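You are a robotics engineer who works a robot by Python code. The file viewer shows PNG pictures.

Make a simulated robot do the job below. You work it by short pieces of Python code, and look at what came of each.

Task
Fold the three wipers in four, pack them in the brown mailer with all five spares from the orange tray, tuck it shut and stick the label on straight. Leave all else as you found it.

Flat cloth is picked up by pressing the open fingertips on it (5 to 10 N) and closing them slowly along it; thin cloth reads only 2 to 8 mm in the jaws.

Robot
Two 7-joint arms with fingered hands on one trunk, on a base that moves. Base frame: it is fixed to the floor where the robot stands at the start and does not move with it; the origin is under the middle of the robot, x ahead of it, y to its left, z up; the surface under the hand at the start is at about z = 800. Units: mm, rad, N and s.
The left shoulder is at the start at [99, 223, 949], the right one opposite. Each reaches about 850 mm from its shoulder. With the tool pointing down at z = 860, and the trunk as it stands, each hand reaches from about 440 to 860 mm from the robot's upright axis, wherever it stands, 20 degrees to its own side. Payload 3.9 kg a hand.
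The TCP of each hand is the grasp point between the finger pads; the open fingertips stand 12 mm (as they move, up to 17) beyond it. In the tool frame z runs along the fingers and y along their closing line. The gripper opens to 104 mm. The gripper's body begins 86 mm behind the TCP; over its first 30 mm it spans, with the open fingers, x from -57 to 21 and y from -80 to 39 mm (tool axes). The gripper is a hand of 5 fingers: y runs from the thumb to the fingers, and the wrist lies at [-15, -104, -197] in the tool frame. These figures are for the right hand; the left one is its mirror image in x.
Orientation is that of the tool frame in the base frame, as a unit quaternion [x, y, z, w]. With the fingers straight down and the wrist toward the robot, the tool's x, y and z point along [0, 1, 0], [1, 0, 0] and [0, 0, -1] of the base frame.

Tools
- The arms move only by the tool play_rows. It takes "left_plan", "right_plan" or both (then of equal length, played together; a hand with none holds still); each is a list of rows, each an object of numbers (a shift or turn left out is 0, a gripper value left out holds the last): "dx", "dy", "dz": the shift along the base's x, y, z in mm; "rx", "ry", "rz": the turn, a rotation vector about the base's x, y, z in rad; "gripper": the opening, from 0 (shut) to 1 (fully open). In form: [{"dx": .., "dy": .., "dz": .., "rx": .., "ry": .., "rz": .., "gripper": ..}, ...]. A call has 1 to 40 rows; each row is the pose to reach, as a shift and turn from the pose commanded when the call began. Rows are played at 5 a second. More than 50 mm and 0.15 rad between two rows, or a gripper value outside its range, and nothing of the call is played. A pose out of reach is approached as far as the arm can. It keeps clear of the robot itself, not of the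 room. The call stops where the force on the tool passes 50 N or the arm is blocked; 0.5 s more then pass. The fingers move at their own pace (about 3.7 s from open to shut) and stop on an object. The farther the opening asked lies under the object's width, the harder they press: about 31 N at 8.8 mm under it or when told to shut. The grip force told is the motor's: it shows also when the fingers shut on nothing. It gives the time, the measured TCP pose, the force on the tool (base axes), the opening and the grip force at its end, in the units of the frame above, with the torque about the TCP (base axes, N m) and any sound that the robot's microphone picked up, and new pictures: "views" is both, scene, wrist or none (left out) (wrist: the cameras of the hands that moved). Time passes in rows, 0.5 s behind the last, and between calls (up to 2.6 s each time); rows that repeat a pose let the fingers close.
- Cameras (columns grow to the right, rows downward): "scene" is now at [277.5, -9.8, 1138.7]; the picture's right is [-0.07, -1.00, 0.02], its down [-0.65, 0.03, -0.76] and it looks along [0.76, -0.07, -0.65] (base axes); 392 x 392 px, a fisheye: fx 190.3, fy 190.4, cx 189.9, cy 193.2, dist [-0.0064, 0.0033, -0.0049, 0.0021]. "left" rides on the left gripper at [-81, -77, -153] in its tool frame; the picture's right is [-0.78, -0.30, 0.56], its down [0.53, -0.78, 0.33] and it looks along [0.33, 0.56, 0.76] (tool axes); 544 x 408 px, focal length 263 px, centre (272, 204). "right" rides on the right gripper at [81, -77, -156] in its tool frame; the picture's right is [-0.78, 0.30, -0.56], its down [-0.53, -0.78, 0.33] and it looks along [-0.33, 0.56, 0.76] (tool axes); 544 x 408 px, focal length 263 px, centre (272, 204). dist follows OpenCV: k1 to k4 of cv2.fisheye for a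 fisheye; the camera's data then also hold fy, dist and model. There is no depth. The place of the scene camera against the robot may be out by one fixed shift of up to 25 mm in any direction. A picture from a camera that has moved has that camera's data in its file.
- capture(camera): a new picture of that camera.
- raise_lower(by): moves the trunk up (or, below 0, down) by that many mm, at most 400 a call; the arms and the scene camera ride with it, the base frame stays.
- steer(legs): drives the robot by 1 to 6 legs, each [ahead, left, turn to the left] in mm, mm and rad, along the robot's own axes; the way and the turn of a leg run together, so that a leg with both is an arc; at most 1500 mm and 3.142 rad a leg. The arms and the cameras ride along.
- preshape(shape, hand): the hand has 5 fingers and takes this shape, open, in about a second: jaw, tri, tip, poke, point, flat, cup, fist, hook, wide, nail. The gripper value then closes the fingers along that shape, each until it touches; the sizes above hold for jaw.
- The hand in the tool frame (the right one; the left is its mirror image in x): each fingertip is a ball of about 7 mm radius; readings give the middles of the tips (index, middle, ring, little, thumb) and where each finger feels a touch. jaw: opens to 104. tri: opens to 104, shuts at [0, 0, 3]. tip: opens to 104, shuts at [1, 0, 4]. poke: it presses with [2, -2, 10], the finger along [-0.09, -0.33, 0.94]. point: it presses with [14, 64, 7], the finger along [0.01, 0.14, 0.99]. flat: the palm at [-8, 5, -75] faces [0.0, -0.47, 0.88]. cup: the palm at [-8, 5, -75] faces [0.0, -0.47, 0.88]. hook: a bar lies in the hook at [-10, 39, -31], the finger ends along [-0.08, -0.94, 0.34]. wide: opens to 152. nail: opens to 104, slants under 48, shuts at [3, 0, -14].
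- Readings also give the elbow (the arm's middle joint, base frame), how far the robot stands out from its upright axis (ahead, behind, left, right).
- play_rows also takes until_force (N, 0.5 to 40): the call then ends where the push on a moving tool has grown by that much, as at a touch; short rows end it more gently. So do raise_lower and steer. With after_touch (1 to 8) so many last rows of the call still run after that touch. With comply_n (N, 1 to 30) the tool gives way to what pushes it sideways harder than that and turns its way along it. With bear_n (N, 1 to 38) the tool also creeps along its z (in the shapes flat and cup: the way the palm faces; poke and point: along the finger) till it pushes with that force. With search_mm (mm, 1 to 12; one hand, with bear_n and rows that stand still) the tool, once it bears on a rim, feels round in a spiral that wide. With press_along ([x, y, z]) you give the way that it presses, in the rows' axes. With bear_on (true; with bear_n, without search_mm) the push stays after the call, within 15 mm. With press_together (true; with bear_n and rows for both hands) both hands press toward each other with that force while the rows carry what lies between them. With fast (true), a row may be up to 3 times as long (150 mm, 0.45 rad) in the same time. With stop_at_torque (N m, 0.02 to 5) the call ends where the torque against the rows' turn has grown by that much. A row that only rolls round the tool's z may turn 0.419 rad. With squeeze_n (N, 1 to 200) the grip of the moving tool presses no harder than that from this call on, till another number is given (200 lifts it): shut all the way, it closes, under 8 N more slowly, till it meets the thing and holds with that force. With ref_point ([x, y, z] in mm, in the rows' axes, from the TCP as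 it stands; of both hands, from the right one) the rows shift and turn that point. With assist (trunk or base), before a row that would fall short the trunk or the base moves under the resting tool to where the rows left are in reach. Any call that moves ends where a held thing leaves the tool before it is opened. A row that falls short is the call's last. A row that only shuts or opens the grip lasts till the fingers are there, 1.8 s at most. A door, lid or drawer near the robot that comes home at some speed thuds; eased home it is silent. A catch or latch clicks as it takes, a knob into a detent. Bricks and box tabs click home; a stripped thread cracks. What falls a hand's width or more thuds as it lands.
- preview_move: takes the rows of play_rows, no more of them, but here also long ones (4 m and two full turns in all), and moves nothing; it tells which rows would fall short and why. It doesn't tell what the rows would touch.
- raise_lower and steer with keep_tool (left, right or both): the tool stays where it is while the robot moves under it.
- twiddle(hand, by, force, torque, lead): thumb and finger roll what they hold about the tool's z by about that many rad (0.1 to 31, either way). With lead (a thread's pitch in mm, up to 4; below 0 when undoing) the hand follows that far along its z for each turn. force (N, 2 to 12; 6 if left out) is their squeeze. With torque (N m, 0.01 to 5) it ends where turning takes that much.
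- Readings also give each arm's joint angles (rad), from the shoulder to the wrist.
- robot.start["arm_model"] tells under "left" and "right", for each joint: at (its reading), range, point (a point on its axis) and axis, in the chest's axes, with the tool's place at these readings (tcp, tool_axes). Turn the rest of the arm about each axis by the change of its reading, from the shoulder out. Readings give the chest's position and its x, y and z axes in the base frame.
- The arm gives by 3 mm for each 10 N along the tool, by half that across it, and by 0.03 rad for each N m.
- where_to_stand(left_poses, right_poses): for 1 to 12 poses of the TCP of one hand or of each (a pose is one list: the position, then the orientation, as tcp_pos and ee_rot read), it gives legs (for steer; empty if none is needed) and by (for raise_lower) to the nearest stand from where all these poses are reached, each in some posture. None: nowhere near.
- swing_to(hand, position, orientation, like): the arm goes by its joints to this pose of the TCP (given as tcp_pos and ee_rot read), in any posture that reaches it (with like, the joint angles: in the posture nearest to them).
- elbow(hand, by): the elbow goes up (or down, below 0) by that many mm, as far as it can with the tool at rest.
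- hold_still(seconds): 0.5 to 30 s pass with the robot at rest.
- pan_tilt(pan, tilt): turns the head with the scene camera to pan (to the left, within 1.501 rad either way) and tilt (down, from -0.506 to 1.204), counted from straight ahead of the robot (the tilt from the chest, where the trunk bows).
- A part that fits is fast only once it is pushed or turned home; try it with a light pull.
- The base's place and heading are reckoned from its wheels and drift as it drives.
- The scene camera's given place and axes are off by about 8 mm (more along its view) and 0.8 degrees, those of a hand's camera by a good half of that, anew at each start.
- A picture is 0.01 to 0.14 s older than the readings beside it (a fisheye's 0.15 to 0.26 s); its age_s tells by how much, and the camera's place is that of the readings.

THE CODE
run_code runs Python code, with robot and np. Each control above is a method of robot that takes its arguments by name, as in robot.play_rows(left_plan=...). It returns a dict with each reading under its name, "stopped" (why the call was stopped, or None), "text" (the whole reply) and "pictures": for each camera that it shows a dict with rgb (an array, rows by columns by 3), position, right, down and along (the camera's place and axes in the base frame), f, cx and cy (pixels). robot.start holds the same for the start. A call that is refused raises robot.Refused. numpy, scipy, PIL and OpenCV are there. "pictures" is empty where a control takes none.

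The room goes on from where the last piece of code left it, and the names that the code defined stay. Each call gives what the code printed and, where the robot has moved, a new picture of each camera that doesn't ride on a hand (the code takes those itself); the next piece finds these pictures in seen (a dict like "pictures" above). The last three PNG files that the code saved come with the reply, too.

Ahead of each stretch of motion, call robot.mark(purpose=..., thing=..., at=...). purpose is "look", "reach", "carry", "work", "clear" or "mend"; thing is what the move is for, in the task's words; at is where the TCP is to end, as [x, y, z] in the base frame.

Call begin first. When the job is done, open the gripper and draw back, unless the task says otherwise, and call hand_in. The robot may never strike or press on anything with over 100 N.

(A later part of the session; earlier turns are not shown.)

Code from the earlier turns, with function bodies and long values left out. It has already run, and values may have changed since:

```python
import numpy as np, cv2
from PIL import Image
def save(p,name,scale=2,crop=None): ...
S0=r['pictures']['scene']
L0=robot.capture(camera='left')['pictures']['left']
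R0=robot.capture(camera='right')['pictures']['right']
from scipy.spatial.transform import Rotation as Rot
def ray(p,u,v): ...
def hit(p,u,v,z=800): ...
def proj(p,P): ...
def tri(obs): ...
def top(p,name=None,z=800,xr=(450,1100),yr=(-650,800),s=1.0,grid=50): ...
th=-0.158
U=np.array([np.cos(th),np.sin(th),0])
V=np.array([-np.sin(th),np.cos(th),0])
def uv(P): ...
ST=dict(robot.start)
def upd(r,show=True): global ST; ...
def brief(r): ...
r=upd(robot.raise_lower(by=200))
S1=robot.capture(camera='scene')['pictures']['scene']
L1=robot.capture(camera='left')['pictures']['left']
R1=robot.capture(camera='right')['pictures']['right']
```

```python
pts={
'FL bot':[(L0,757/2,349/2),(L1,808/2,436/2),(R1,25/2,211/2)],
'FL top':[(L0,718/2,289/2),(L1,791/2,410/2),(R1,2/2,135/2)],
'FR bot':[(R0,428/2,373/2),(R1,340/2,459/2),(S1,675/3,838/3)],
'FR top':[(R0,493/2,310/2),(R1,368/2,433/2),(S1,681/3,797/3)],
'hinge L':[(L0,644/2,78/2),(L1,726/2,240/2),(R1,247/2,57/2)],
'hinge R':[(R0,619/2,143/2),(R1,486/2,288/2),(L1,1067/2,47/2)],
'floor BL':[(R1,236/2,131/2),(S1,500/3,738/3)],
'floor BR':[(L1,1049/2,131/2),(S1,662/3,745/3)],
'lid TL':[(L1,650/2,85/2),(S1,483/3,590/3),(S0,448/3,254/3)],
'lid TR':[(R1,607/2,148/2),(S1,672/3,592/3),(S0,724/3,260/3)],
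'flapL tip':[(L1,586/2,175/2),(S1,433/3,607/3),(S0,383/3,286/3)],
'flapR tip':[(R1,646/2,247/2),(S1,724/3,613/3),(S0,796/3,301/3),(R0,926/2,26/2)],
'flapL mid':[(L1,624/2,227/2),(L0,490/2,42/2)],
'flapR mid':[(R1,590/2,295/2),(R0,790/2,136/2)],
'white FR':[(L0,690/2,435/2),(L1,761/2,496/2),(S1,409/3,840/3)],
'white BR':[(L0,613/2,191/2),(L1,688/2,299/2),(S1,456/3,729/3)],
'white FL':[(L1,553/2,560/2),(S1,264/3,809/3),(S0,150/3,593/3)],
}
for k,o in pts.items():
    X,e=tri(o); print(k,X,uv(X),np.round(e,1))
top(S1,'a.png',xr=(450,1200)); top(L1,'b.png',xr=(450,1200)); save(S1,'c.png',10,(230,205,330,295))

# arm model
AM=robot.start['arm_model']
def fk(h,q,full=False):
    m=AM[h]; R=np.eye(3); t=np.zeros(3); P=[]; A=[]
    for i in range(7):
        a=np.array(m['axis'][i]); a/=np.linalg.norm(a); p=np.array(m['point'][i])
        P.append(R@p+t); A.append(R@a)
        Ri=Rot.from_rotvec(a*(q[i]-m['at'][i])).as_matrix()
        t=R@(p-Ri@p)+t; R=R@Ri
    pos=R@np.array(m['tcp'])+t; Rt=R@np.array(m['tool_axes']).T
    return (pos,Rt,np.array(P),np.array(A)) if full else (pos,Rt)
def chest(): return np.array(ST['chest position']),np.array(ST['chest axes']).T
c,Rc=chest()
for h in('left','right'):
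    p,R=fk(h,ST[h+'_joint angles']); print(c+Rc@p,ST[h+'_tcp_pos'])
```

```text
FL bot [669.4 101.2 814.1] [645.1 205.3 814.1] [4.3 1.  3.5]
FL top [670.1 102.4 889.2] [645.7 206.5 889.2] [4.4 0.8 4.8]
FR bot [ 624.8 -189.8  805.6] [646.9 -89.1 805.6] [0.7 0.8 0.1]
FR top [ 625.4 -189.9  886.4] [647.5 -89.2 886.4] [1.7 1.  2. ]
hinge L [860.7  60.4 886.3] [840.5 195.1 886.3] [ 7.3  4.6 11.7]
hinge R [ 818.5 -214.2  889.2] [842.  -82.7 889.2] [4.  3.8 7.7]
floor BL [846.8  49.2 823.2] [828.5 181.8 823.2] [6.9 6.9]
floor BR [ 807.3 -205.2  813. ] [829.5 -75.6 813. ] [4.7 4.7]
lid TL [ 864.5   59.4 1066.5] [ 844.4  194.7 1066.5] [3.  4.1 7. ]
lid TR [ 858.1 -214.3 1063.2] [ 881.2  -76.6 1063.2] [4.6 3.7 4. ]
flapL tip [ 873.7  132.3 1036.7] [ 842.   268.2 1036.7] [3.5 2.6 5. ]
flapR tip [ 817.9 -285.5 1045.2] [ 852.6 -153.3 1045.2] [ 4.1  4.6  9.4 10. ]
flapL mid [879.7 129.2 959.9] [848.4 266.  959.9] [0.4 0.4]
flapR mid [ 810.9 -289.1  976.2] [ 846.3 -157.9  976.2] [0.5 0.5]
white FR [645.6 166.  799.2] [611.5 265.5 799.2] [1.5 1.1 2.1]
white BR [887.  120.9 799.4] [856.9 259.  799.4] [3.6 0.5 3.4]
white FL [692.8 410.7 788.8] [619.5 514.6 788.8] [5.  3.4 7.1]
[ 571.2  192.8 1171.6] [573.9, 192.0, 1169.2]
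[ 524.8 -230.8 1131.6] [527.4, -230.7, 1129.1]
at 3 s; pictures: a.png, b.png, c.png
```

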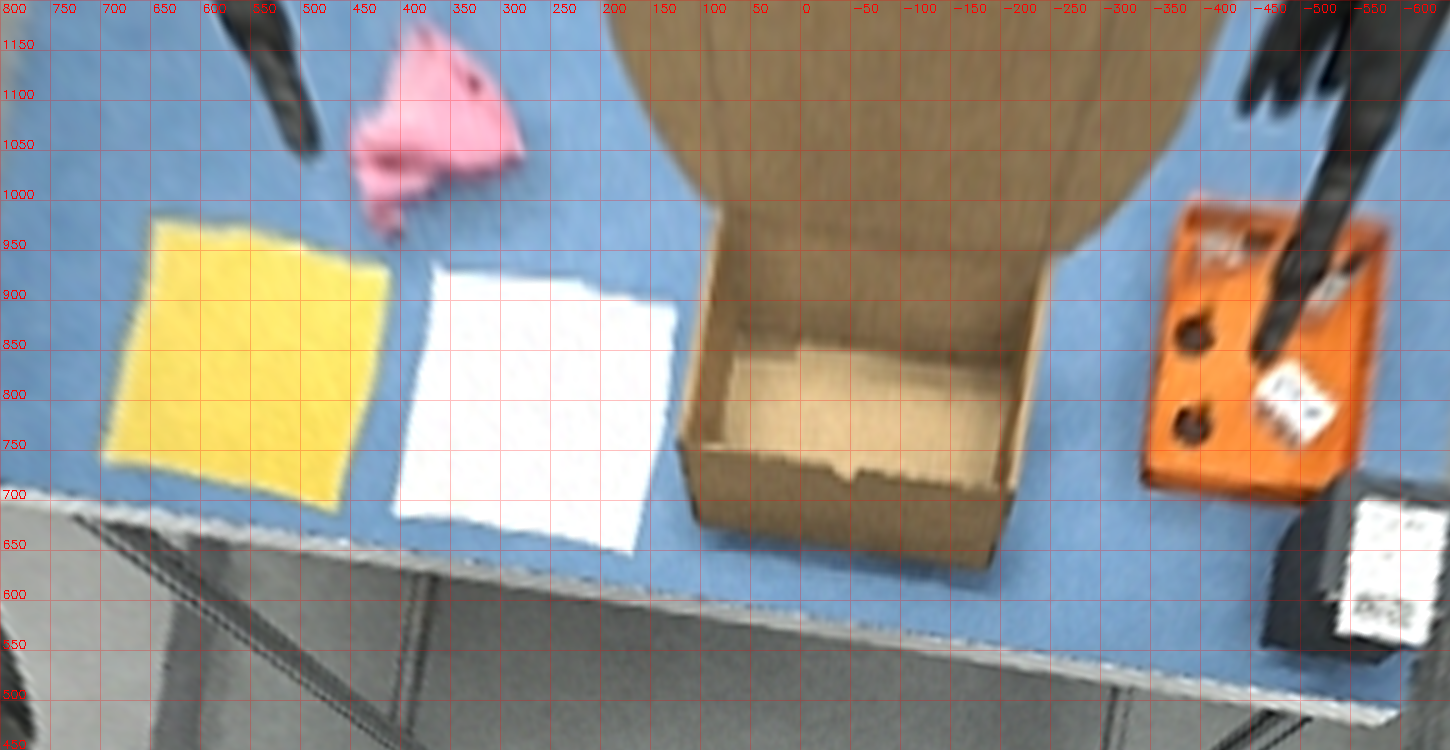

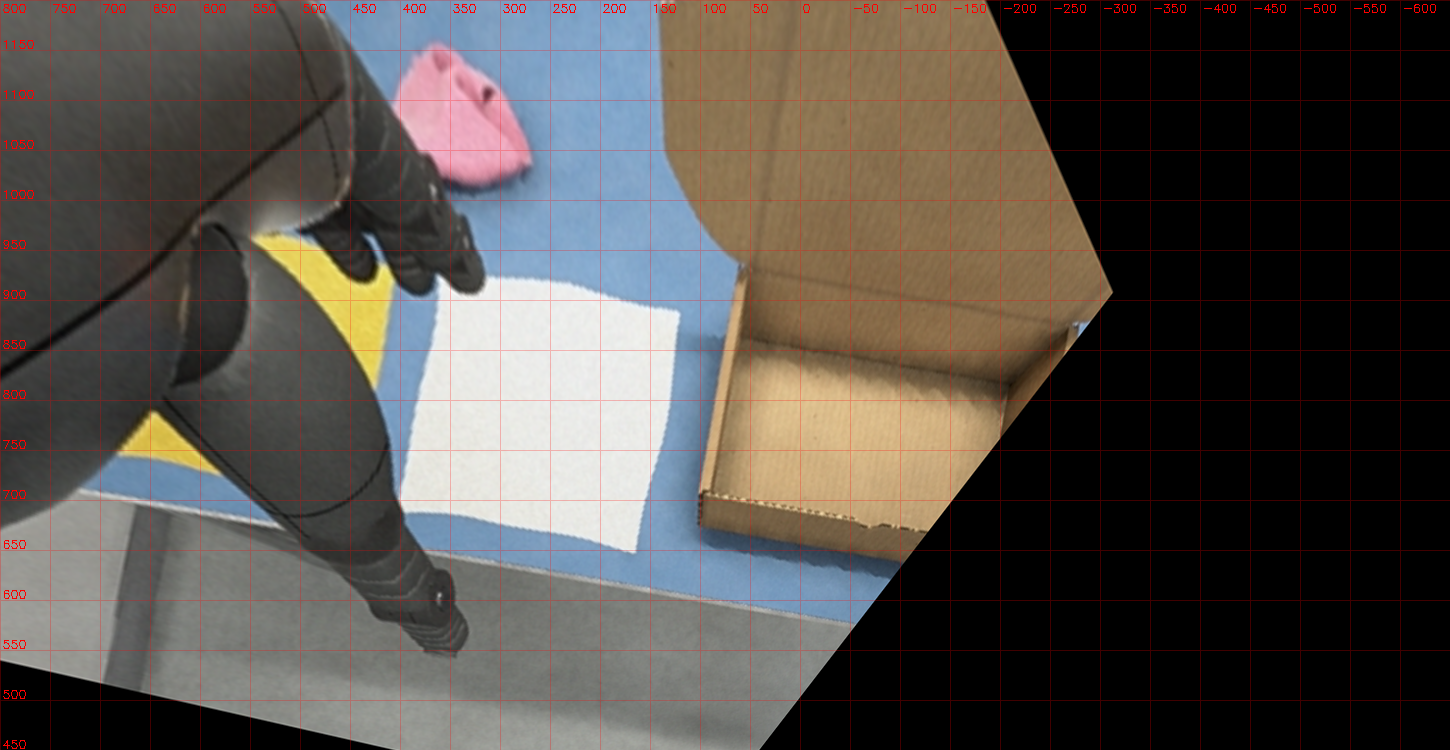

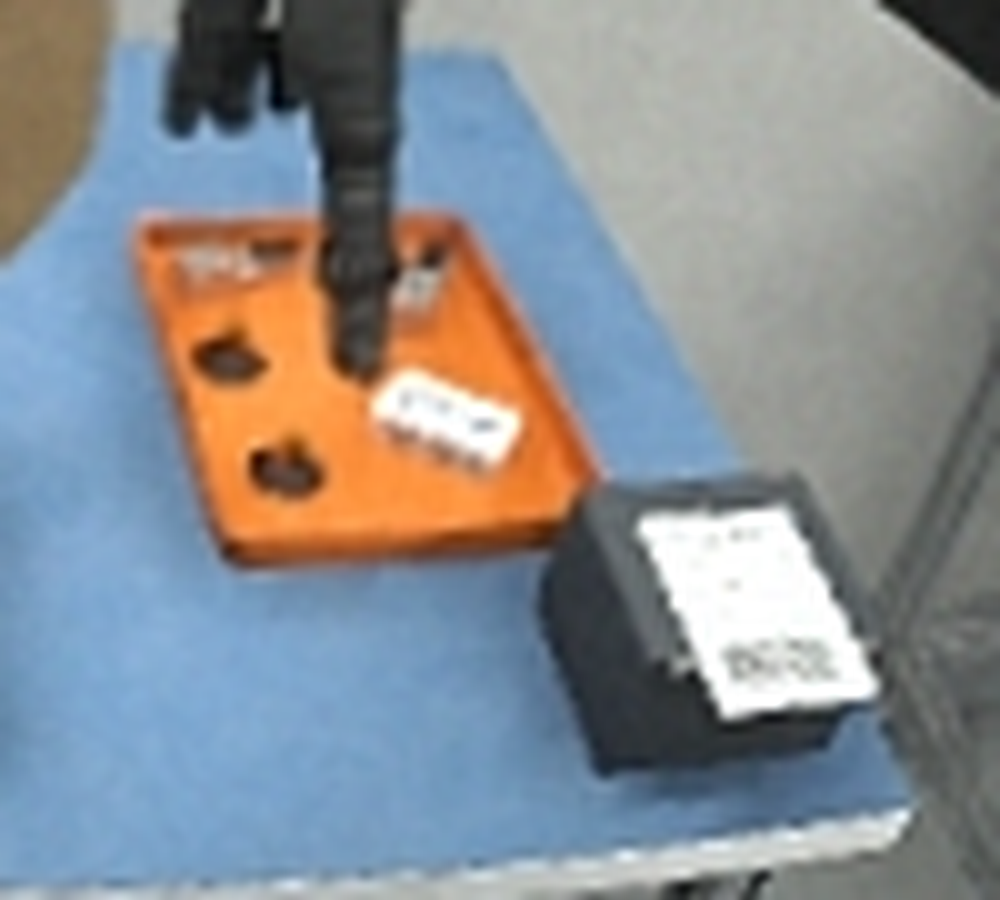

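```python
from scipy.optimize import least_squares
R_DOWN=np.array([[0,1,0],[1,0,0],[0,0,-1.]]).T
def Rz(a): return Rot.from_rotvec([0,0,a]).as_matrix()
def Rv(v): return Rot.from_rotvec(np.asarray(v,float)).as_matrix()
def ik(h,pos,R,q0,c,Rc,wreg=0.02):
    p=Rc.T@(np.asarray(pos)-c); Rt=Rc.T@R; rg=np.array(AM[h]['range']); mid=rg.mean(1); hw=(rg[:,1]-rg[:,0])/2
    q0=np.clip(q0,rg[:,0]+1e-3,rg[:,1]-1e-3)
    def f(q):
        a,b=fk(h,q)
        return np.r_[(a-p)/100,Rot.from_matrix(b@Rt.T).as_rotvec(),wreg*((q-mid)/hw)**3,0.003*(q-q0)]
    s=least_squares(f,q0,bounds=(rg[:,0],rg[:,1]),max_nfev=60)
    e=f(s.x); marg=np.minimum(s.x-rg[:,0],rg[:,1]-s.x)
    return s.x,np.linalg.norm(e[:3])*100,np.linalg.norm(e[3:6]),marg
c=np.array([-14.6,-3.7,1175.6]); Rc=chest()[1]
for h,sg in(('left',1),):
  for yaw in (0.0,0.5,0.8,1.2,1.57):
    print('yaw in',yaw)
    for y in (400,260,110,0,-60):
        s=''
        for x in (350,400,500,600,650,700):
            q,e,er,m=ik(h,[x,y*sg,812],Rz(-sg*yaw)@R_DOWN,np.array(ST[h+'_joint angles']),c,Rc)
            s+=f' {x}:{e:3.0f}/{m.min():.2f}(j{m.argmin()+1})'
        print(y,s)
```

```text
yaw in 0.0
400  350:  0/0.38(j4) 400:  0/0.51(j4) 500:  0/0.84(j4) 600:  0/1.09(j6) 650:  0/0.89(j4) 700:  0/0.32(j4)
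260  350:  0/0.17(j4) 400:  0/0.32(j4) 500:  0/0.66(j4) 600:  0/0.98(j6) 650:  0/0.97(j2) 700:  0/0.74(j4)
110  350:  0/0.21(j4) 400:  0/0.35(j4) 500:  0/0.69(j6) 600:  0/0.85(j2) 650:  0/0.73(j2) 700:  0/0.57(j2)
0  350:  0/0.31(j6) 400:  0/0.41(j6) 500:  0/0.60(j6) 600:  0/0.58(j2) 650:  0/0.46(j2) 700:  0/0.20(j2)
-60  350:  0/0.31(j6) 400:  0/0.40(j6) 500:  0/0.54(j2) 600:  0/0.41(j2) 650:  0/0.26(j2) 700:  6/0.05(j2)
yaw in 0.5
400  350:  0/0.54(j4) 400:  0/0.68(j4) 500:  0/1.03(j4) 600:  0/0.95(j4) 650:  0/0.51(j4) 700:  7/0.10(j4)
260  350:  0/0.27(j4) 400:  0/0.42(j4) 500:  0/0.78(j4) 600:  0/1.04(j6) 650:  0/0.93(j4) 700:  0/0.39(j4)
110  350:  0/0.22(j4) 400:  0/0.38(j4) 500:  0/0.74(j4) 600:  0/0.89(j2) 650:  0/0.76(j2) 700:  0/0.51(j4)
0  350:  0/0.35(j4) 400:  0/0.50(j4) 500:  0/0.81(j2) 600:  0/0.65(j2) 650:  0/0.52(j2) 700:  1/0.14(j4)
-60  350:  0/0.47(j4) 400:  0/0.61(j4) 500:  0/0.65(j2) 600:  0/0.50(j2) 650:  0/0.35(j2) 700:  6/0.10(j4)
yaw in 0.8
400  350:  0/0.66(j4) 400:  0/0.80(j4) 500:  0/0.95(j6) 600:  0/0.69(j4) 650:  3/0.11(j4) 700: 12/0.10(j4)
260  350:  0/0.37(j4) 400:  0/0.53(j4) 500:  0/0.90(j4) 600:  0/0.96(j6) 650:  0/0.70(j4) 700:  4/0.10(j4)
110  350:  0/0.28(j4) 400:  0/0.44(j4) 500:  0/0.82(j4) 600:  0/0.86(j2) 650:  0/0.71(j2) 700:  1/0.12(j4)
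0  350:  0/0.38(j4) 400:  0/0.54(j4) 500:  0/0.84(j2) 600:  0/0.65(j2) 650:  0/0.49(j2) 700:  5/0.10(j4)
-60  350:  0/0.49(j4) 400:  0/0.64(j4) 500:  0/0.68(j2) 600:  0/0.50(j2) 650:  0/0.31(j2) 700: 10/0.10(j4)
yaw in 1.2
400  350:  0/0.82(j4) 400:  0/0.88(j6) 500:  0/0.70(j6) 600:  2/0.11(j4) 650: 10/0.10(j4) 700: 20/0.09(j4)
260  350:  0/0.51(j4) 400:  0/0.68(j4) 500:  0/0.87(j6) 600:  0/0.75(j6) 650:  2/0.11(j4) 700: 11/0.10(j4)
110  350:  0/0.40(j4) 400:  0/0.58(j4) 500:  0/0.97(j6) 600:  0/0.78(j2) 650:  0/0.36(j4) 700:  9/0.10(j4)
0  350:  0/0.47(j4) 400:  0/0.65(j4) 500:  0/0.81(j2) 600:  0/0.57(j2) 650:  1/0.13(j4) 700: 12/0.10(j4)
-60  350:  0/0.57(j4) 400:  0/0.73(j4) 500:  0/0.67(j2) 600:  0/0.42(j2) 650:  4/0.11(j4) 700: 16/0.10(j4)
yaw in 1.57
400  350:  0/0.69(j6) 400:  0/0.63(j6) 500:  0/0.49(j6) 600:  8/0.10(j4) 650: 16/0.09(j4) 700: 26/0.09(j4)
260  350:  0/0.64(j4) 400:  0/0.81(j6) 500:  0/0.68(j6) 600:  0/0.20(j4) 650:  8/0.10(j4) 700: 18/0.09(j4)
110  350:  0/0.54(j4) 400:  0/0.72(j4) 500:  0/0.80(j6) 600:  0/0.55(j4) 650:  6/0.10(j4) 700: 15/0.10(j4)
0  350:  0/0.60(j4) 400:  0/0.79(j4) 500:  0/0.74(j2) 600:  0/0.37(j4) 650:  8/0.10(j4) 700: 19/0.09(j4)
-60  350:  0/0.69(j4) 400:  0/0.76(j2) 500:  0/0.60(j2) 600:  2/0.12(j4) 650: 11/0.10(j4) 700: 23/0.09(j4)
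at 3 s; pictures: none, as the robot has not moved
```

```python
def leg_to(x,y,hd):
    x0,y0,h0=ST['robot x, y, heading']; d=Rz(-h0)[:2,:2]@np.array([x-x0,y-y0]); t=hd-h0
    if abs(t)<1e-4: return [float(d[0]),float(d[1]),0.0]
    M=np.array([[np.sin(t)/t,-(1-np.cos(t))/t],[(1-np.cos(t))/t,np.sin(t)/t]]); a=np.linalg.solve(M,d)
    return [float(a[0]),float(a[1]),float(t)]
def W(u,v,z=0): return u*U+v*V+np.array([0,0,z])
P=W(235,545); lg=leg_to(P[0],P[1],th); print(lg)
robot.mark(purpose='reach',thing='yellow wiper',at=list(W(810,737,1169)))
r=upd(robot.steer(legs=[lg])); print(r['text'])
r=upd(robot.pan_tilt(pan=0.0,tilt=0.95),False)
def cap(*cams):
    o=[robot.capture(camera=c)['pictures'][c] for c in cams]
    return o if len(o)>1 else o[0]
S2,L2,R2=cap('scene','left','right')
def topT(p,name=None,z=800,ur=(550,1200),vr=(150,950),s=1.5,grid=50):
    q=dict(p); M=np.array([U,V,[0,0,1]])
    for k in('position','right','down','along'): q[k]=M@np.array(p[k])
    return top(q,name,z,ur,vr,s,grid)
topT(S2,'a.png'); save(L2,'l.png',2); save(R2,'r.png',2); print(S2['position'])
```

```text
[279.71476386084163, 522.2575061621103, -0.158]
t=7.0 stopped=None
 L pos[ 914.2  599.7 1169.2] F[ 0.1  0.4 -0.3] w=103.7 g=0.1
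 R pos[ 802.5  189.1 1129.6] F[0.  0.1 0.1] w=103.7 g=0.0
t: 7.0
left_tcp_pos: [914.2, 599.7, 1169.2]
left_ee_rot: [0.76, 0.65, 0.0, 0.0]
left_ft_force: [0.1, 0.4, -0.3]
left_ft_torque: [-0.07, -0.01, -0.02]
left_grip_width: 103.7
left_gripper_force: 0.1
left_shape: jaw
left_fingertips: [[-5.6, 58.0, 2.7], [11.4, 58.8, 4.0], [28.2, 59.2, 0.2], [43.0, 57.0, -18.5], [-0.3, -59.8, 3.0]]
left_joint angles: [1.573, 0.552, -0.859, 1.511, 0.969, -1.796, 0.679]
left_elbow: [681.0, 827.0, 1177.0]
right_tcp_pos: [802.5, 189.1, 1129.6]
right_ee_rot: [0.762, 0.648, 0.003, 0.001]
right_ft_force: [0.0, 0.1, 0.1]
right_ft_torque: [-0.01, 0.01, -0.01]
right_grip_width: 103.7
right_gripper_force: 0.0
right_shape: jaw
right_fingertips: [[5.9, 57.2, 3.3], [-10.5, 58.3, 4.2], [-28.8, 58.7, -0.2], [-42.9, 56.1, -19.2], [0.3, -58.8, 2.1]]
right_joint angles: [1.674, 0.859, -1.162, 1.785, -1.946, 1.595, -2.29]
right_elbow: [491.0, 6.0, 1197.0]
trunk travel left (down, up): [-290.0, 101.0]
robot x, y, heading: [315.6, 494.6, -0.154]
stands out: [650.0, 370.0, 460.0, 540.0]
chest position: [301.0, 500.5, 1175.6]
chest axes: [[0.9871, -0.1548, -0.0406], [0.1549, 0.9879, -0.0001], [0.0402, -0.0062, 0.9992]]
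head pan, tilt: [-0.075, 0.38]
[ 419.4  481.3 1343.6]
at 8 s; pictures: scene, a.png, l.png, r.png
```

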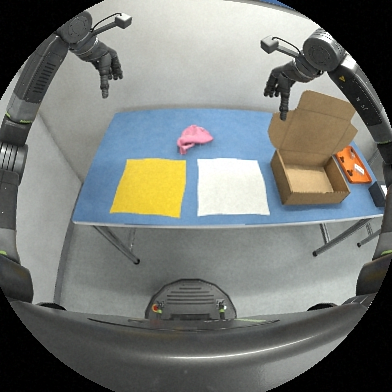

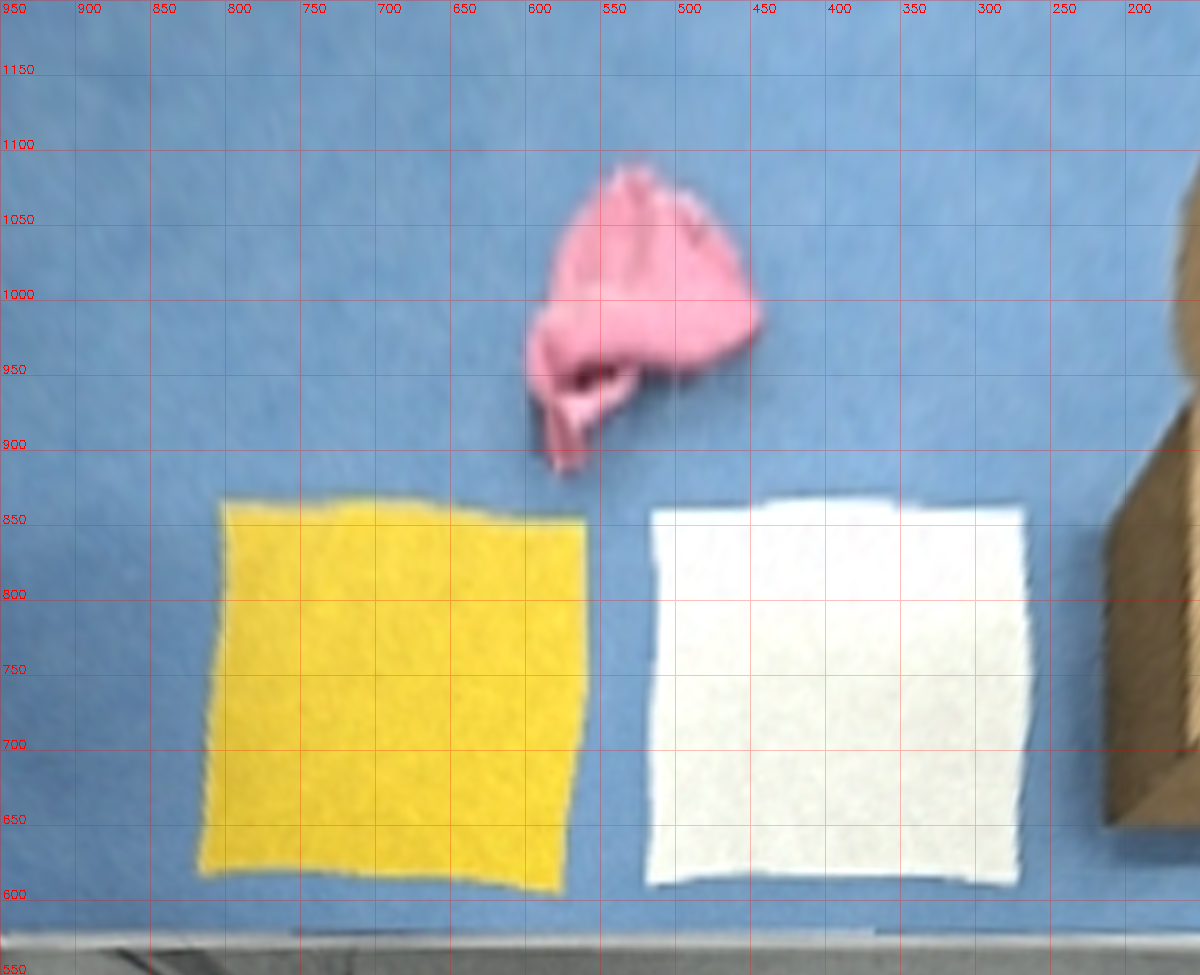

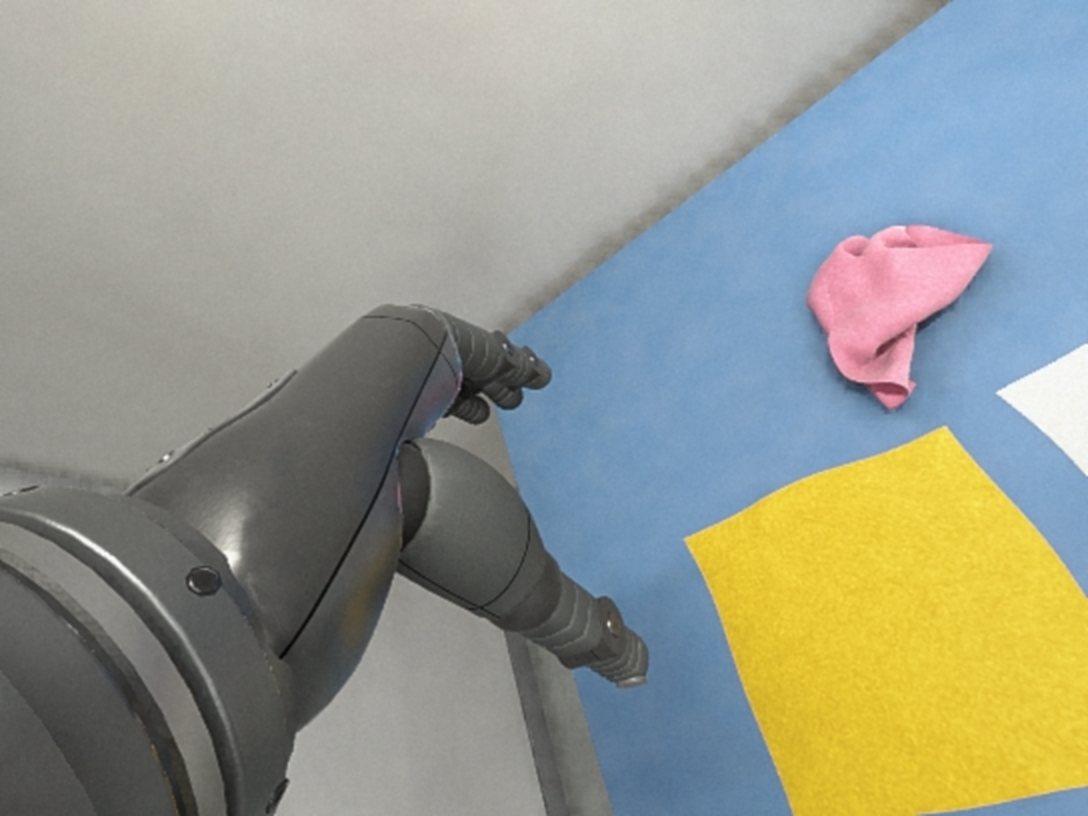

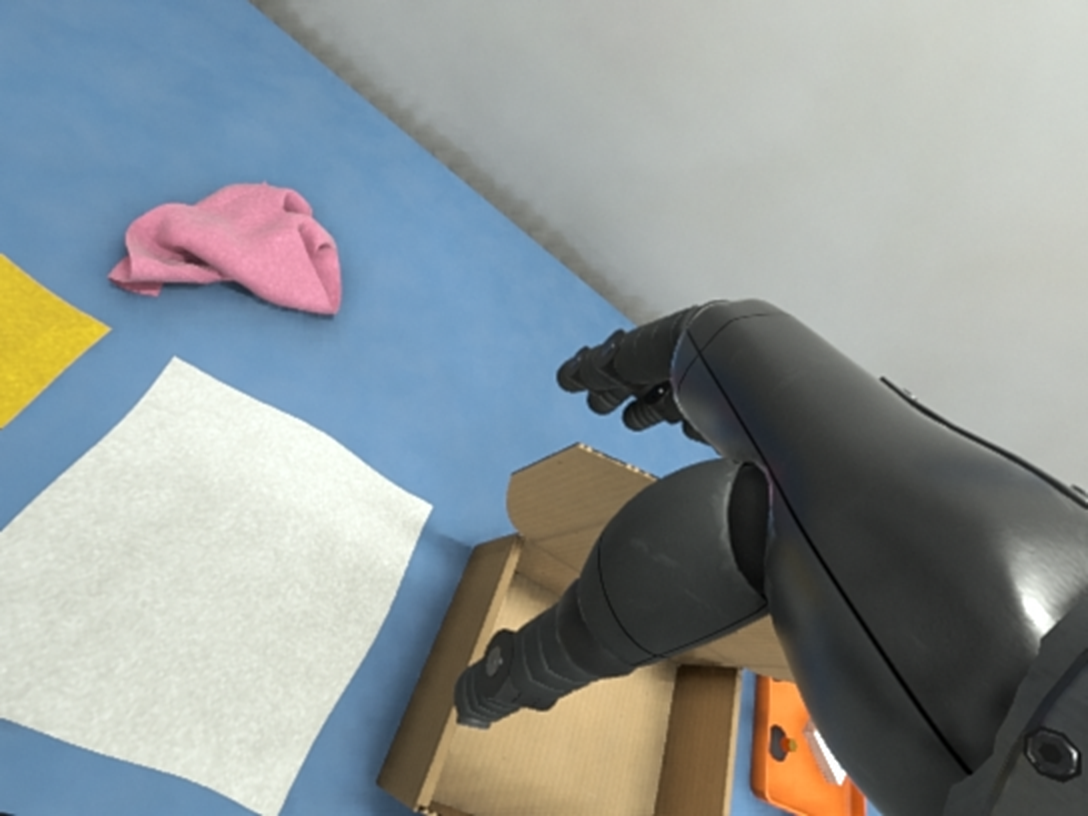

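```python
from scipy.interpolate import PchipInterpolator
MT=np.array([U,V,[0,0,1]])   # base -> table frame
def Tcam(p):
    q=dict(p)
    for k in('position','right','down','along'): q[k]=MT@np.array(p[k])
    return q
def pose(h):
    return MT@np.array(ST[h+'_tcp_pos']), MT@Rot.from_quat(ST[h+'_ee_rot']).as_matrix()
SG={'left':1,'right':-1}
def ori(h,yaw=0,pitch=0,roll=0):
    # yaw>0: fingers turn inward; pitch>0: tool z leans along tool y (forward); roll>0: wrist leans outward
    s=SG[h]
    return Rz(-s*yaw)@Rv([0,-pitch,0])@Rv([-s*roll,0,0])@R_DOWN
def mkrows(wl=None,wr=None,step=38,rstep=0.12,n=None,hold=0,ease=0.5):
    ws={h:w for h,w in(('left',wl),('right',wr)) if w}
    K=len(next(iter(ws.values()))); D={}; cost=np.zeros(K)
    for h,w in ws.items():
        assert len(w)==K
        p0,R0_=pose(h); P=[p0]; Rs=[R0_]; G=[None]
        for x in w:
            P.append(np.array(x[0],float) if x[0] is not None else P[-1]); Rs.append(x[1] if len(x)>1 and x[1] is not None else Rs[-1]); G.append(x[2] if len(x)>2 else None)
        rv=[Rot.from_matrix(R@R0_.T).as_rotvec() for R in Rs]
        for i in range(K):
            cost[i]=max(cost[i],np.linalg.norm(P[i+1]-P[i])/step,Rot.from_matrix(Rs[i+1]@Rs[i].T).magnitude()/rstep,0.3)
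        D[h]=(np.array(P)-p0,np.array(rv),G)
    s=np.r_[0,np.cumsum(cost)]; N=n or max(1,int(np.ceil(s[-1]*1.1)))
    while True:
        t=np.arange(1,N+1)/N; t=((1-ease)*t+ease*(3*t**2-2*t**3))*s[-1]; t[-1]=s[-1]; out={}; ok=True
        for h,(P,rv,G) in D.items():
            p=PchipInterpolator(s,P)(t); r=PchipInterpolator(s,rv)(t)
            dp=np.linalg.norm(np.diff(np.r_[[[0,0,0]],p],axis=0),axis=1)
            RR=Rot.from_rotvec(np.r_[[[0,0,0]],r]); dr=(RR[1:]*RR[:-1].inv()).magnitude()
            if dp.max()>48.5 or dr.max()>0.145: ok=False
            rows=[]
            for j in range(N):
                a=MT.T@p[j]; b=MT.T@r[j]
                row=dict(dx=float(a[0]),dy=float(a[1]),dz=float(a[2]),rx=float(b[0]),ry=float(b[1]),rz=float(b[2]))
                k=int(np.searchsorted(s,t[j]-1e-9)); gs=[g for g in G[:k+1] if g is not None]
                if gs: row['gripper']=float(np.clip(gs[-1]/104,0,1))
                rows.append(row)
            out[h+'_plan']=rows+[dict(rows[-1]) for _ in range(hold)]
        if ok: return out
        N+=1
def brief(r):
    s=f"t={r.get('t')} stopped={r.get('stopped')}"
    for h in('left','right'):
        p,R=pose(h)
        s+=f"\n {h[0].upper()} uvz{p} z^{np.round(R[:,2],2).tolist()} y^{np.round(R[:,1],2).tolist()} F{MT@np.array(ST[h+'_ft_force'])} w={ST[h+'_grip_width']} g={ST[h+'_gripper_force']}"
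    known=set(robot.start.keys())
    for l in r['text'].split('\n'):
        if l.split(':')[0] not in known: s+='\n  > '+l
    print(s)
def go(wl=None,wr=None,step=38,rstep=0.12,n=None,hold=0,ease=0.5,show=True,**kw):
    pl=mkrows(wl,wr,step,rstep,n,hold,ease)
    return upd(robot.play_rows(**pl,**kw),show)
def pv(wl=None,wr=None,**kw):
    pl=mkrows(wl,wr,**kw); r=robot.preview_move(**pl); print(len(next(iter(pl.values()))),'rows:',r['text']); return r
def capT(*cams):
    o=[Tcam(robot.capture(camera=c)['pictures'][c]) for c in cams]
    for c,p in zip(cams,o): p['cam']=c
    return o if len(o)>1 else o[0]
def mark(purpose,thing,at): robot.mark(purpose=purpose,thing=thing,at=[float(x) for x in MT.T@np.array(at,float)])
s2,l2,r2=Tcam(S2),Tcam(L2),Tcam(R2)
print('Y BL',hit(l2,685/2,538/2),'Y BR',hit(l2,945/2,425/2),hit(r2,111/2,329/2),tri([(l2,945/2,425/2),(r2,111/2,329/2)]))
print('W BL',hit(l2,997/2,393/2),hit(r2,174/2,356/2),tri([(l2,997/2,393/2),(r2,174/2,356/2)]),'W BR',hit(r2,433/2,505/2))
pv([((632,797,865),ori('left',.25),28)],[((700,400,1080),ori('right',.1),28),((622,595,865),ori('right',.25),28)][1:])
save(L2,'a.png',8,(395,100,505,215)); save(R2,'b.png',8,(45,80,180,170))
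```

```text
Y BL [878.1 792.9 800. ] Y BR [862.5 552.1 800. ] [865.2 555.1 800. ] (array([861.6, 553.1, 807. ]), [0.9523207918957538, 0.952539693015133])
W BL [866.6 508.7 800. ] [871.  509.8 800. ] (array([867.3, 509.2, 804.5]), [1.9720012389544954, 1.9723257390831315]) W BR [867.  255.8 800. ]
12 rows: every row is in reach
left fingertips at the last pose, as now bent (base frame): [[799.0, 660.0, 863.0], [807.0, 675.0, 862.0], [815.0, 690.0, 866.0], [818.0, 705.0, 885.0], [694.0, 711.0, 864.0]]
right fingertips at the last pose, as now bent (base frame): [[764.0, 502.0, 863.0], [767.0, 485.0, 862.0], [768.0, 468.0, 866.0], [768.0, 453.0, 885.0], [648.0, 485.0, 864.0]]
at 8 s; pictures: scene, a.png, b.png
```

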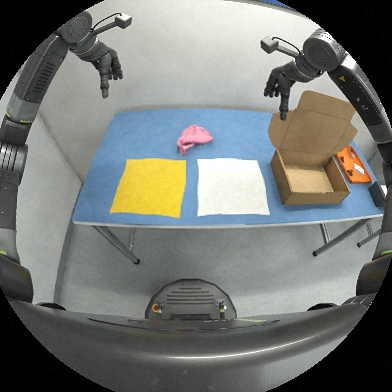

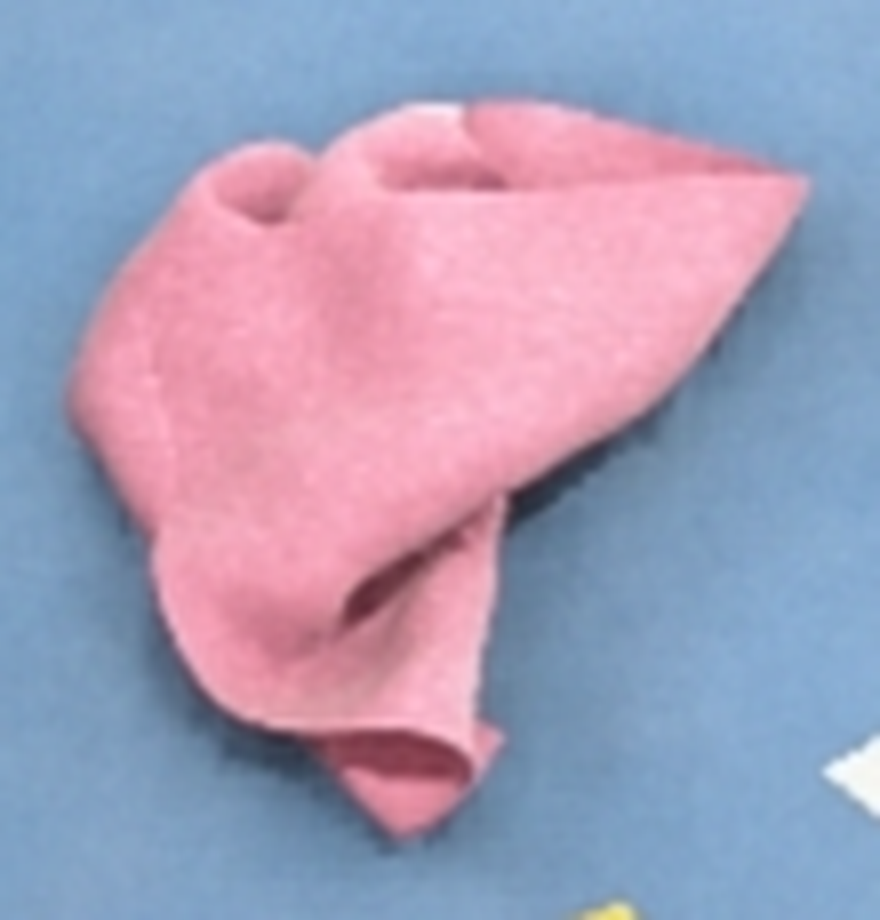

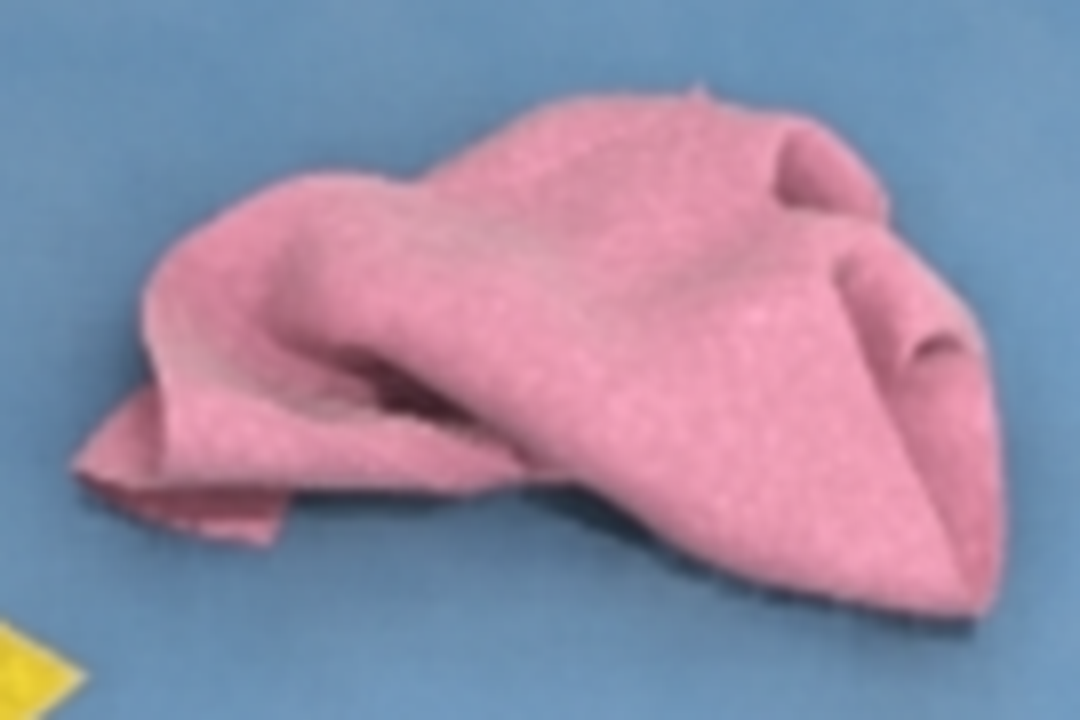

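```python
mark('reach','yellow wiper',(640,785,815))
r=go([((645,788,862),ori('left',.25),28)],[((634,590,862),ori('right',.25),28)],hold=1)
print(ST['left_fingertips'],ST['right_fingertips'],ST['left_joint angles'],ST['right_joint angles'])
s3,l3,r3=capT('scene','left','right')
def tips(h):
    p,R=pose(h); return np.array(ST[h+'_fingertips'])@R.T+p
def show(p,name,scale=2,pts=None,crop=None,col=(255,0,0)):
    im=Image.fromarray(p['rgb'])
    c=crop or (0,0,im.width,im.height)
    im=np.array(im.crop(c).resize((int((c[2]-c[0])*scale),int((c[3]-c[1])*scale)),Image.LANCZOS))
    if pts is not None:
        for q in proj(p,np.atleast_2d(pts)):
            if np.isfinite(q).all(): cv2.drawMarker(im,(int((q[0]+.5-c[0])*scale),int((q[1]+.5-c[1])*scale)),col,cv2.MARKER_CROSS,10,1)
    if name: Image.fromarray(im).save(name)
    return im
show(l3,'l.png',2,tips('left')); show(r3,'r.png',2,tips('right'))
a=top(l3,None,801,(560,900),(530,870),2); b=top(r3,None,801,(560,900),(530,870),2); Image.fromarray(np.hstack([a,b])).save('a.png')
```

```text
t=12.2 stopped=None
 L uvz[644.3 788.8 862.9] z^[0.0, -0.0, -1.0] y^[0.97, -0.25, 0.0] F[0.1 0.6 0. ] w=27.9 g=0.0
 R uvz[632.4 590.7 863.2] z^[-0.0, 0.0, -1.0] y^[0.97, 0.25, -0.0] F[ 0.  -0.1  0. ] w=28.1 g=0.1
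  > left joints allow a turn about the tool's z of: [3.665, -1.047]
  > right joints allow a turn about the tool's z of: [5.061, -1.047]
[[-6.3, 21.1, 4.5], [10.8, 21.0, 3.9], [26.2, 21.6, 0.1], [43.3, 24.2, -12.6], [0.1, -22.2, 2.8]] [[5.7, 21.0, 4.2], [-10.8, 21.0, 3.5], [-27.5, 22.1, -0.2], [-42.5, 23.4, -11.4], [0.0, -22.1, 2.7]] [0.656, 1.159, -0.897, 2.217, 0.726, -1.096, 0.78] [1.244, 0.286, -1.59, 1.986, -2.581, 1.518, -1.682]
at 12 s; pictures: scene, l.png, r.png, a.png
```

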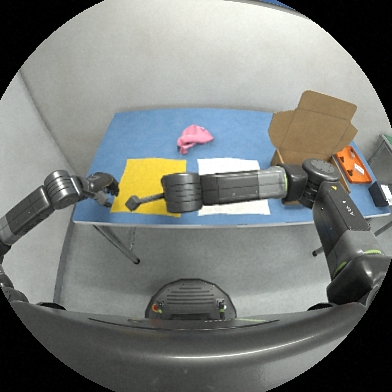

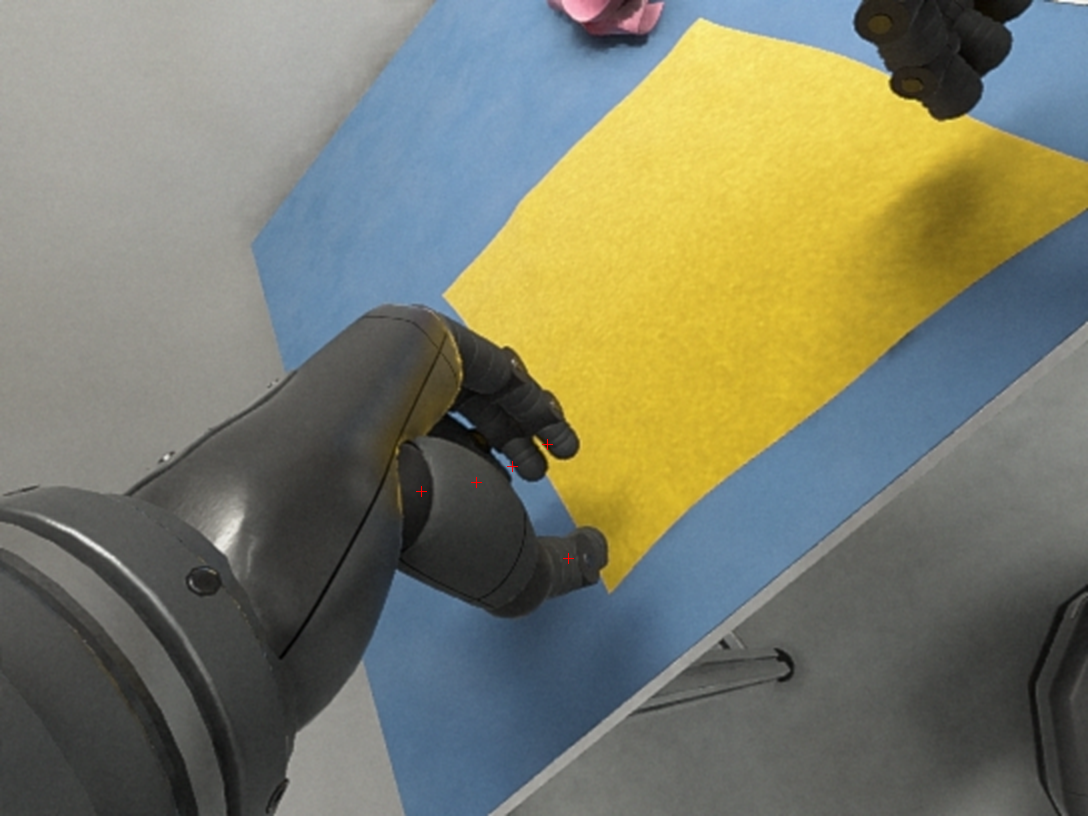

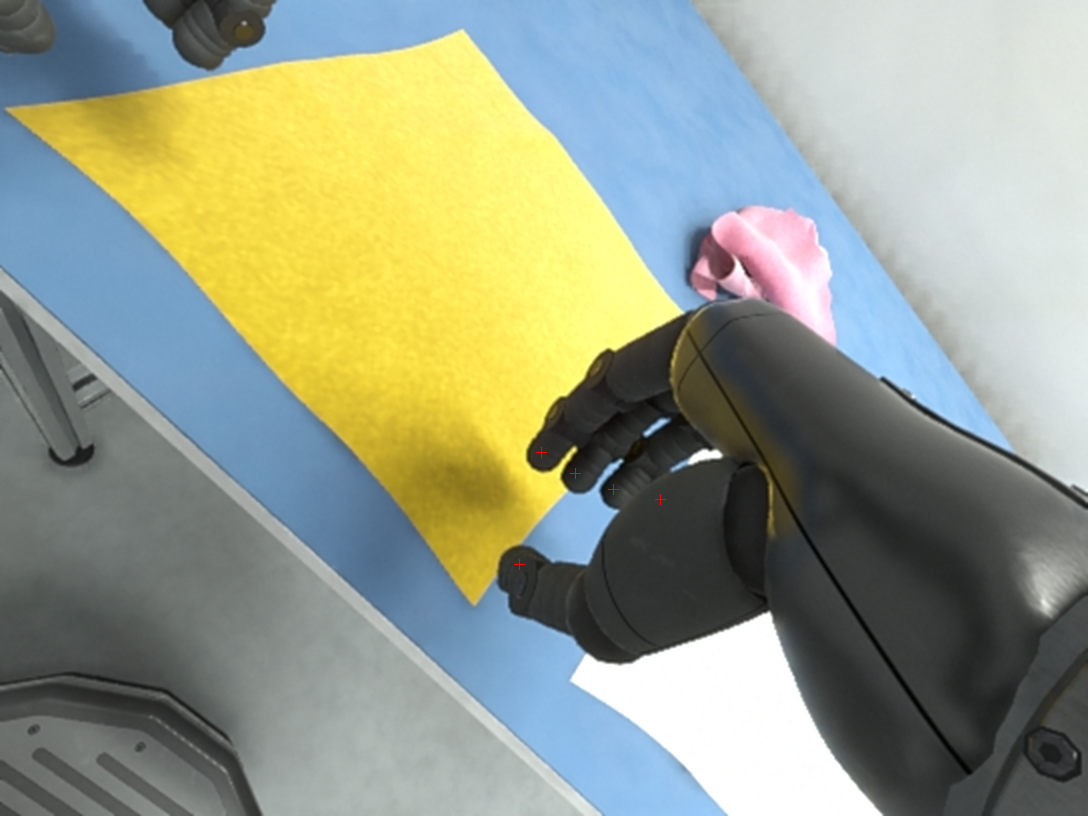

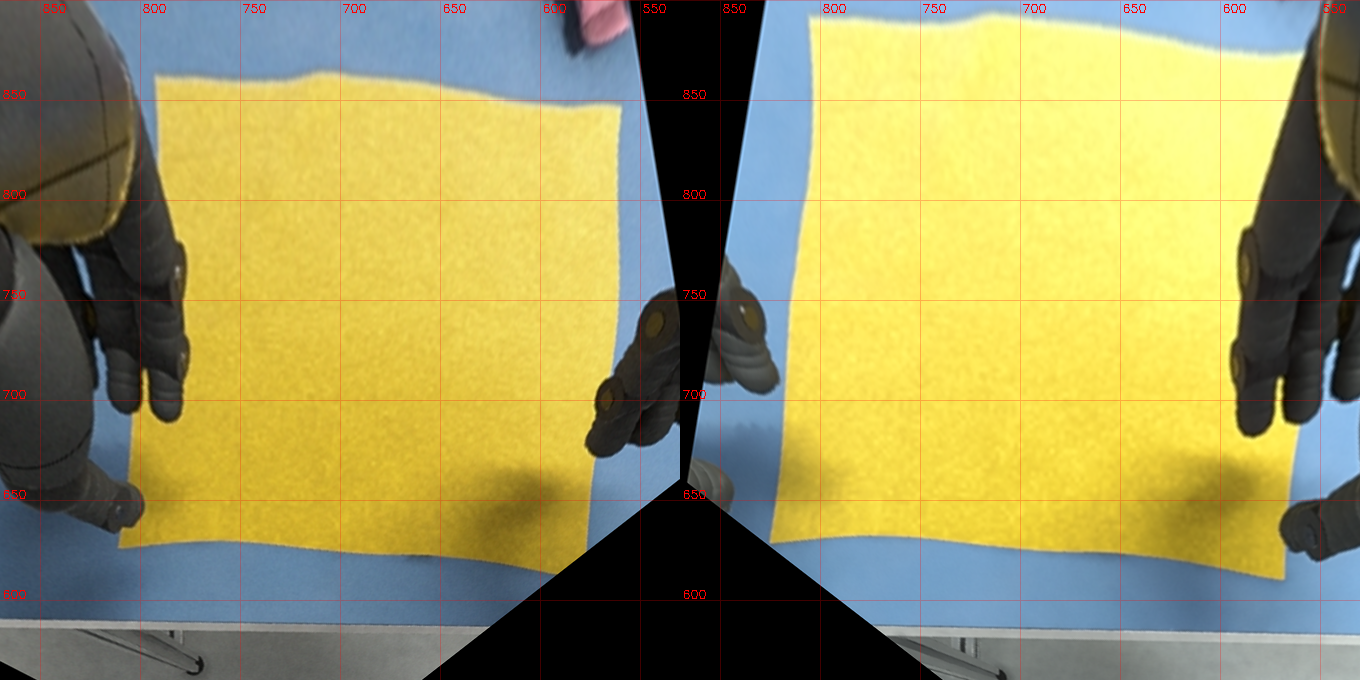

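```python
def T_(p,c):
    q=Tcam(p); q['cam']=c; return q
RAW={'S0':T_(S0,'scene'),'S1':T_(S1,'scene'),'S2':T_(S2,'scene'),'L0':T_(L0,'left'),'L1':T_(L1,'left'),'L2':T_(L2,'left'),'R0':T_(R0,'right'),'R1':T_(R1,'right'),'R2':T_(R2,'right'),'l3':l3,'r3':r3}
def corr(p,x):
    B=np.array([p['right'],p['down'],p['along']]).T; q=dict(p)
    q['position']=np.array(p['position'])+B@x[:3]; B2=B@Rv(x[3:6]*0.001)
    q['right'],q['down'],q['along']=B2.T
    return q
def sp(u,v,z=800): return tuple(proj(RAW['S2'],np.array([u,v,z])))
def h2(a,b): return (a/2-.5,b/2-.5)
def h3(a,b): return (a/3-.5,b/3-.5)
def tv(px,py): return sp(1200-py/1.5,950-px/1.5)
OBS={ # name:(on table?, [(pic,(u,v))])
'YBL':(1,[('L2',h2(685,538)),('l3',h2(442,295)),('r3',h2(464,29)),('S2',tv(219,499))]),
'YBR':(1,[('L2',h2(945,425)),('R2',h2(111,329)),('l3',h2(699,18)),('S2',tv(587,519))]),
'YFL':(1,[('l3',h2(609,593)),('r3',h2(5,108)),('S2',tv(197,875))]),
'YFR':(1,[('r3',h2(473,605)),('S2',tv(564,894))]),
'WBL':(1,[('L2',h2(997,393)),('R2',h2(174,356)),('S2',tv(651,509))]),
'WBR':(1,[('R2',h2(433,505)),('S2',tv(1025,508))]),
'WFL':(1,[('r3',h2(570,680)),('S2',tv(645,886))]),
'wFR':(1,[('L0',h2(690,435)),('L1',h2(761,496)),('S1',h3(409,840)),('S0',h3(336,613))]),
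'wBR':(1,[('L0',h2(613,191)),('L1',h2(688,299)),('S1',h3(456,729))]),
'wFL':(1,[('L1',h2(553,560)),('S1',h3(264,809)),('S0',h3(150,593))]),
'bFLb':(0,[('L0',h2(757,349)),('L1',h2(808,436)),('R1',h2(25,211))]),
'bFLt':(0,[('L0',h2(718,289)),('L1',h2(791,410)),('R1',h2(2,135))]),
'bFRb':(0,[('R0',h2(428,373)),('R1',h2(340,459)),('S1',h3(675,838)),('S0',h3(728,611))]),
'bFRt':(0,[('R0',h2(493,310)),('R1',h2(368,433)),('S1',h3(681,797)),('S0',h3(745,538))]),
'hL':(0,[('L0',h2(644,78)),('L1',h2(726,240)),('R1',h2(247,57))]),
'hR':(0,[('R0',h2(619,143)),('R1',h2(486,288)),('L1',h2(1067,47))]),
'fLtip':(0,[('L1',h2(586,175)),('S1',h3(433,607)),('S0',h3(383,286))]),
'fRtip':(0,[('R1',h2(646,247)),('S1',h3(724,613)),('S0',h3(796,301)),('R0',h2(926,26))]),
}
tl,tr=tips('left'),tips('right')
KNOWN=[('l3',tl[0],h2(563,443)),('l3',tl[1],h2(531,463)),('l3',tl[4],h2(590,550)),('r3',tr[0],h2(544,454)),('r3',tr[1],h2(577,475)),('r3',tr[4],h2(520,567))]
CI={'left':0,'right':1,'scene':2}
def BA(ztab=None,verbose=True):
    names=list(OBS); X0=[]
    for n_ in names:
        fl,o=OBS[n_]; X0.append(hit(RAW[o[0][0]],*o[0][1]) if fl else tri([(RAW[a],*b) for a,b in o])[0])
    def res(x,rep=False):
        C={k:corr(p,x[6*CI[p['cam']]:6*CI[p['cam']]+6]) for k,p in RAW.items()}; X=x[19:].reshape(-1,3); r=[]
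        for n_,P in zip(names,X):
            fl,o=OBS[n_]
            if fl: r.append([(P[2]-x[18])/0.5])
            for a,b in o:
                e=proj(C[a],P)-b; r.append(e/0.7)
                if rep and np.abs(e).max()>1.5: print('  big',n_,a,e)
        for a,P,b in KNOWN:
            e=proj(C[a],P)-b; r.append(e/1.5)
            if rep: print('  known',a,e)
        r+= [x[0:3]/4,x[3:6]/7,x[6:9]/4,x[9:12]/7,x[12:15]/12,x[15:18]/12,[(x[18]-(ztab or 801))/(0.7 if ztab else 8)]]
        return np.concatenate(r)
    s=least_squares(res,np.r_[np.zeros(18),801,np.ravel(X0)],loss='soft_l1')
    if verbose:
        res(s.x,True); print(s.x[:18].reshape(3,6),s.x[18],s.cost)
        for n_,P in zip(names,s.x[19:].reshape(-1,3)): print(n_,P)
    return {c:s.x[6*i:6*i+6] for c,i in CI.items()},dict(zip(names,s.x[19:].reshape(-1,3)))
CAL,PT=BA()
```

```text
known l3 [1.9 0.4]
  known l3 [1.5 0.8]
  known l3 [-0.9 -1. ]
  known r3 [ 0.  -0.7]
  known r3 [ 0.5 -0.5]
  known r3 [ 0.1 -0.3]
[[ -7.3  -0.5 -15.8   0.8  -3.3   1. ]
 [ -1.   -1.2   3.3  -7.2   0.6  -6.7]
 [  5.6  -6.1 -11.2  -1.3   2.4  13.3]] 803.9585517101613 18.60037562542081
YBL [878.4 798.7 804. ]
YBR [861.3 550.9 803.9]
YFL [626.3 818.6 804. ]
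YFR [609.6 570.2 803.9]
WBL [866.3 506.4 803.9]
WBR [863.5 256.3 804. ]
WFL [614.2 512.4 804. ]
wFR [611.7 267.6 804. ]
wBR [863.3 261.2 804. ]
wFL [618.7 514.6 803.9]
bFLb [648.4 206.3 808. ]
bFLt [649.6 207.2 885.7]
bFRb [642.6 -89.7 810.5]
bFRt [643.3 -90.  890.2]
hL [843.3 194.5 890.3]
hR [841.6 -84.5 889.7]
fLtip [ 847.4  266.9 1047.4]
fRtip [ 842.6 -154.9 1049.6]
at 12 s; pictures: none, as the robot has not moved
```

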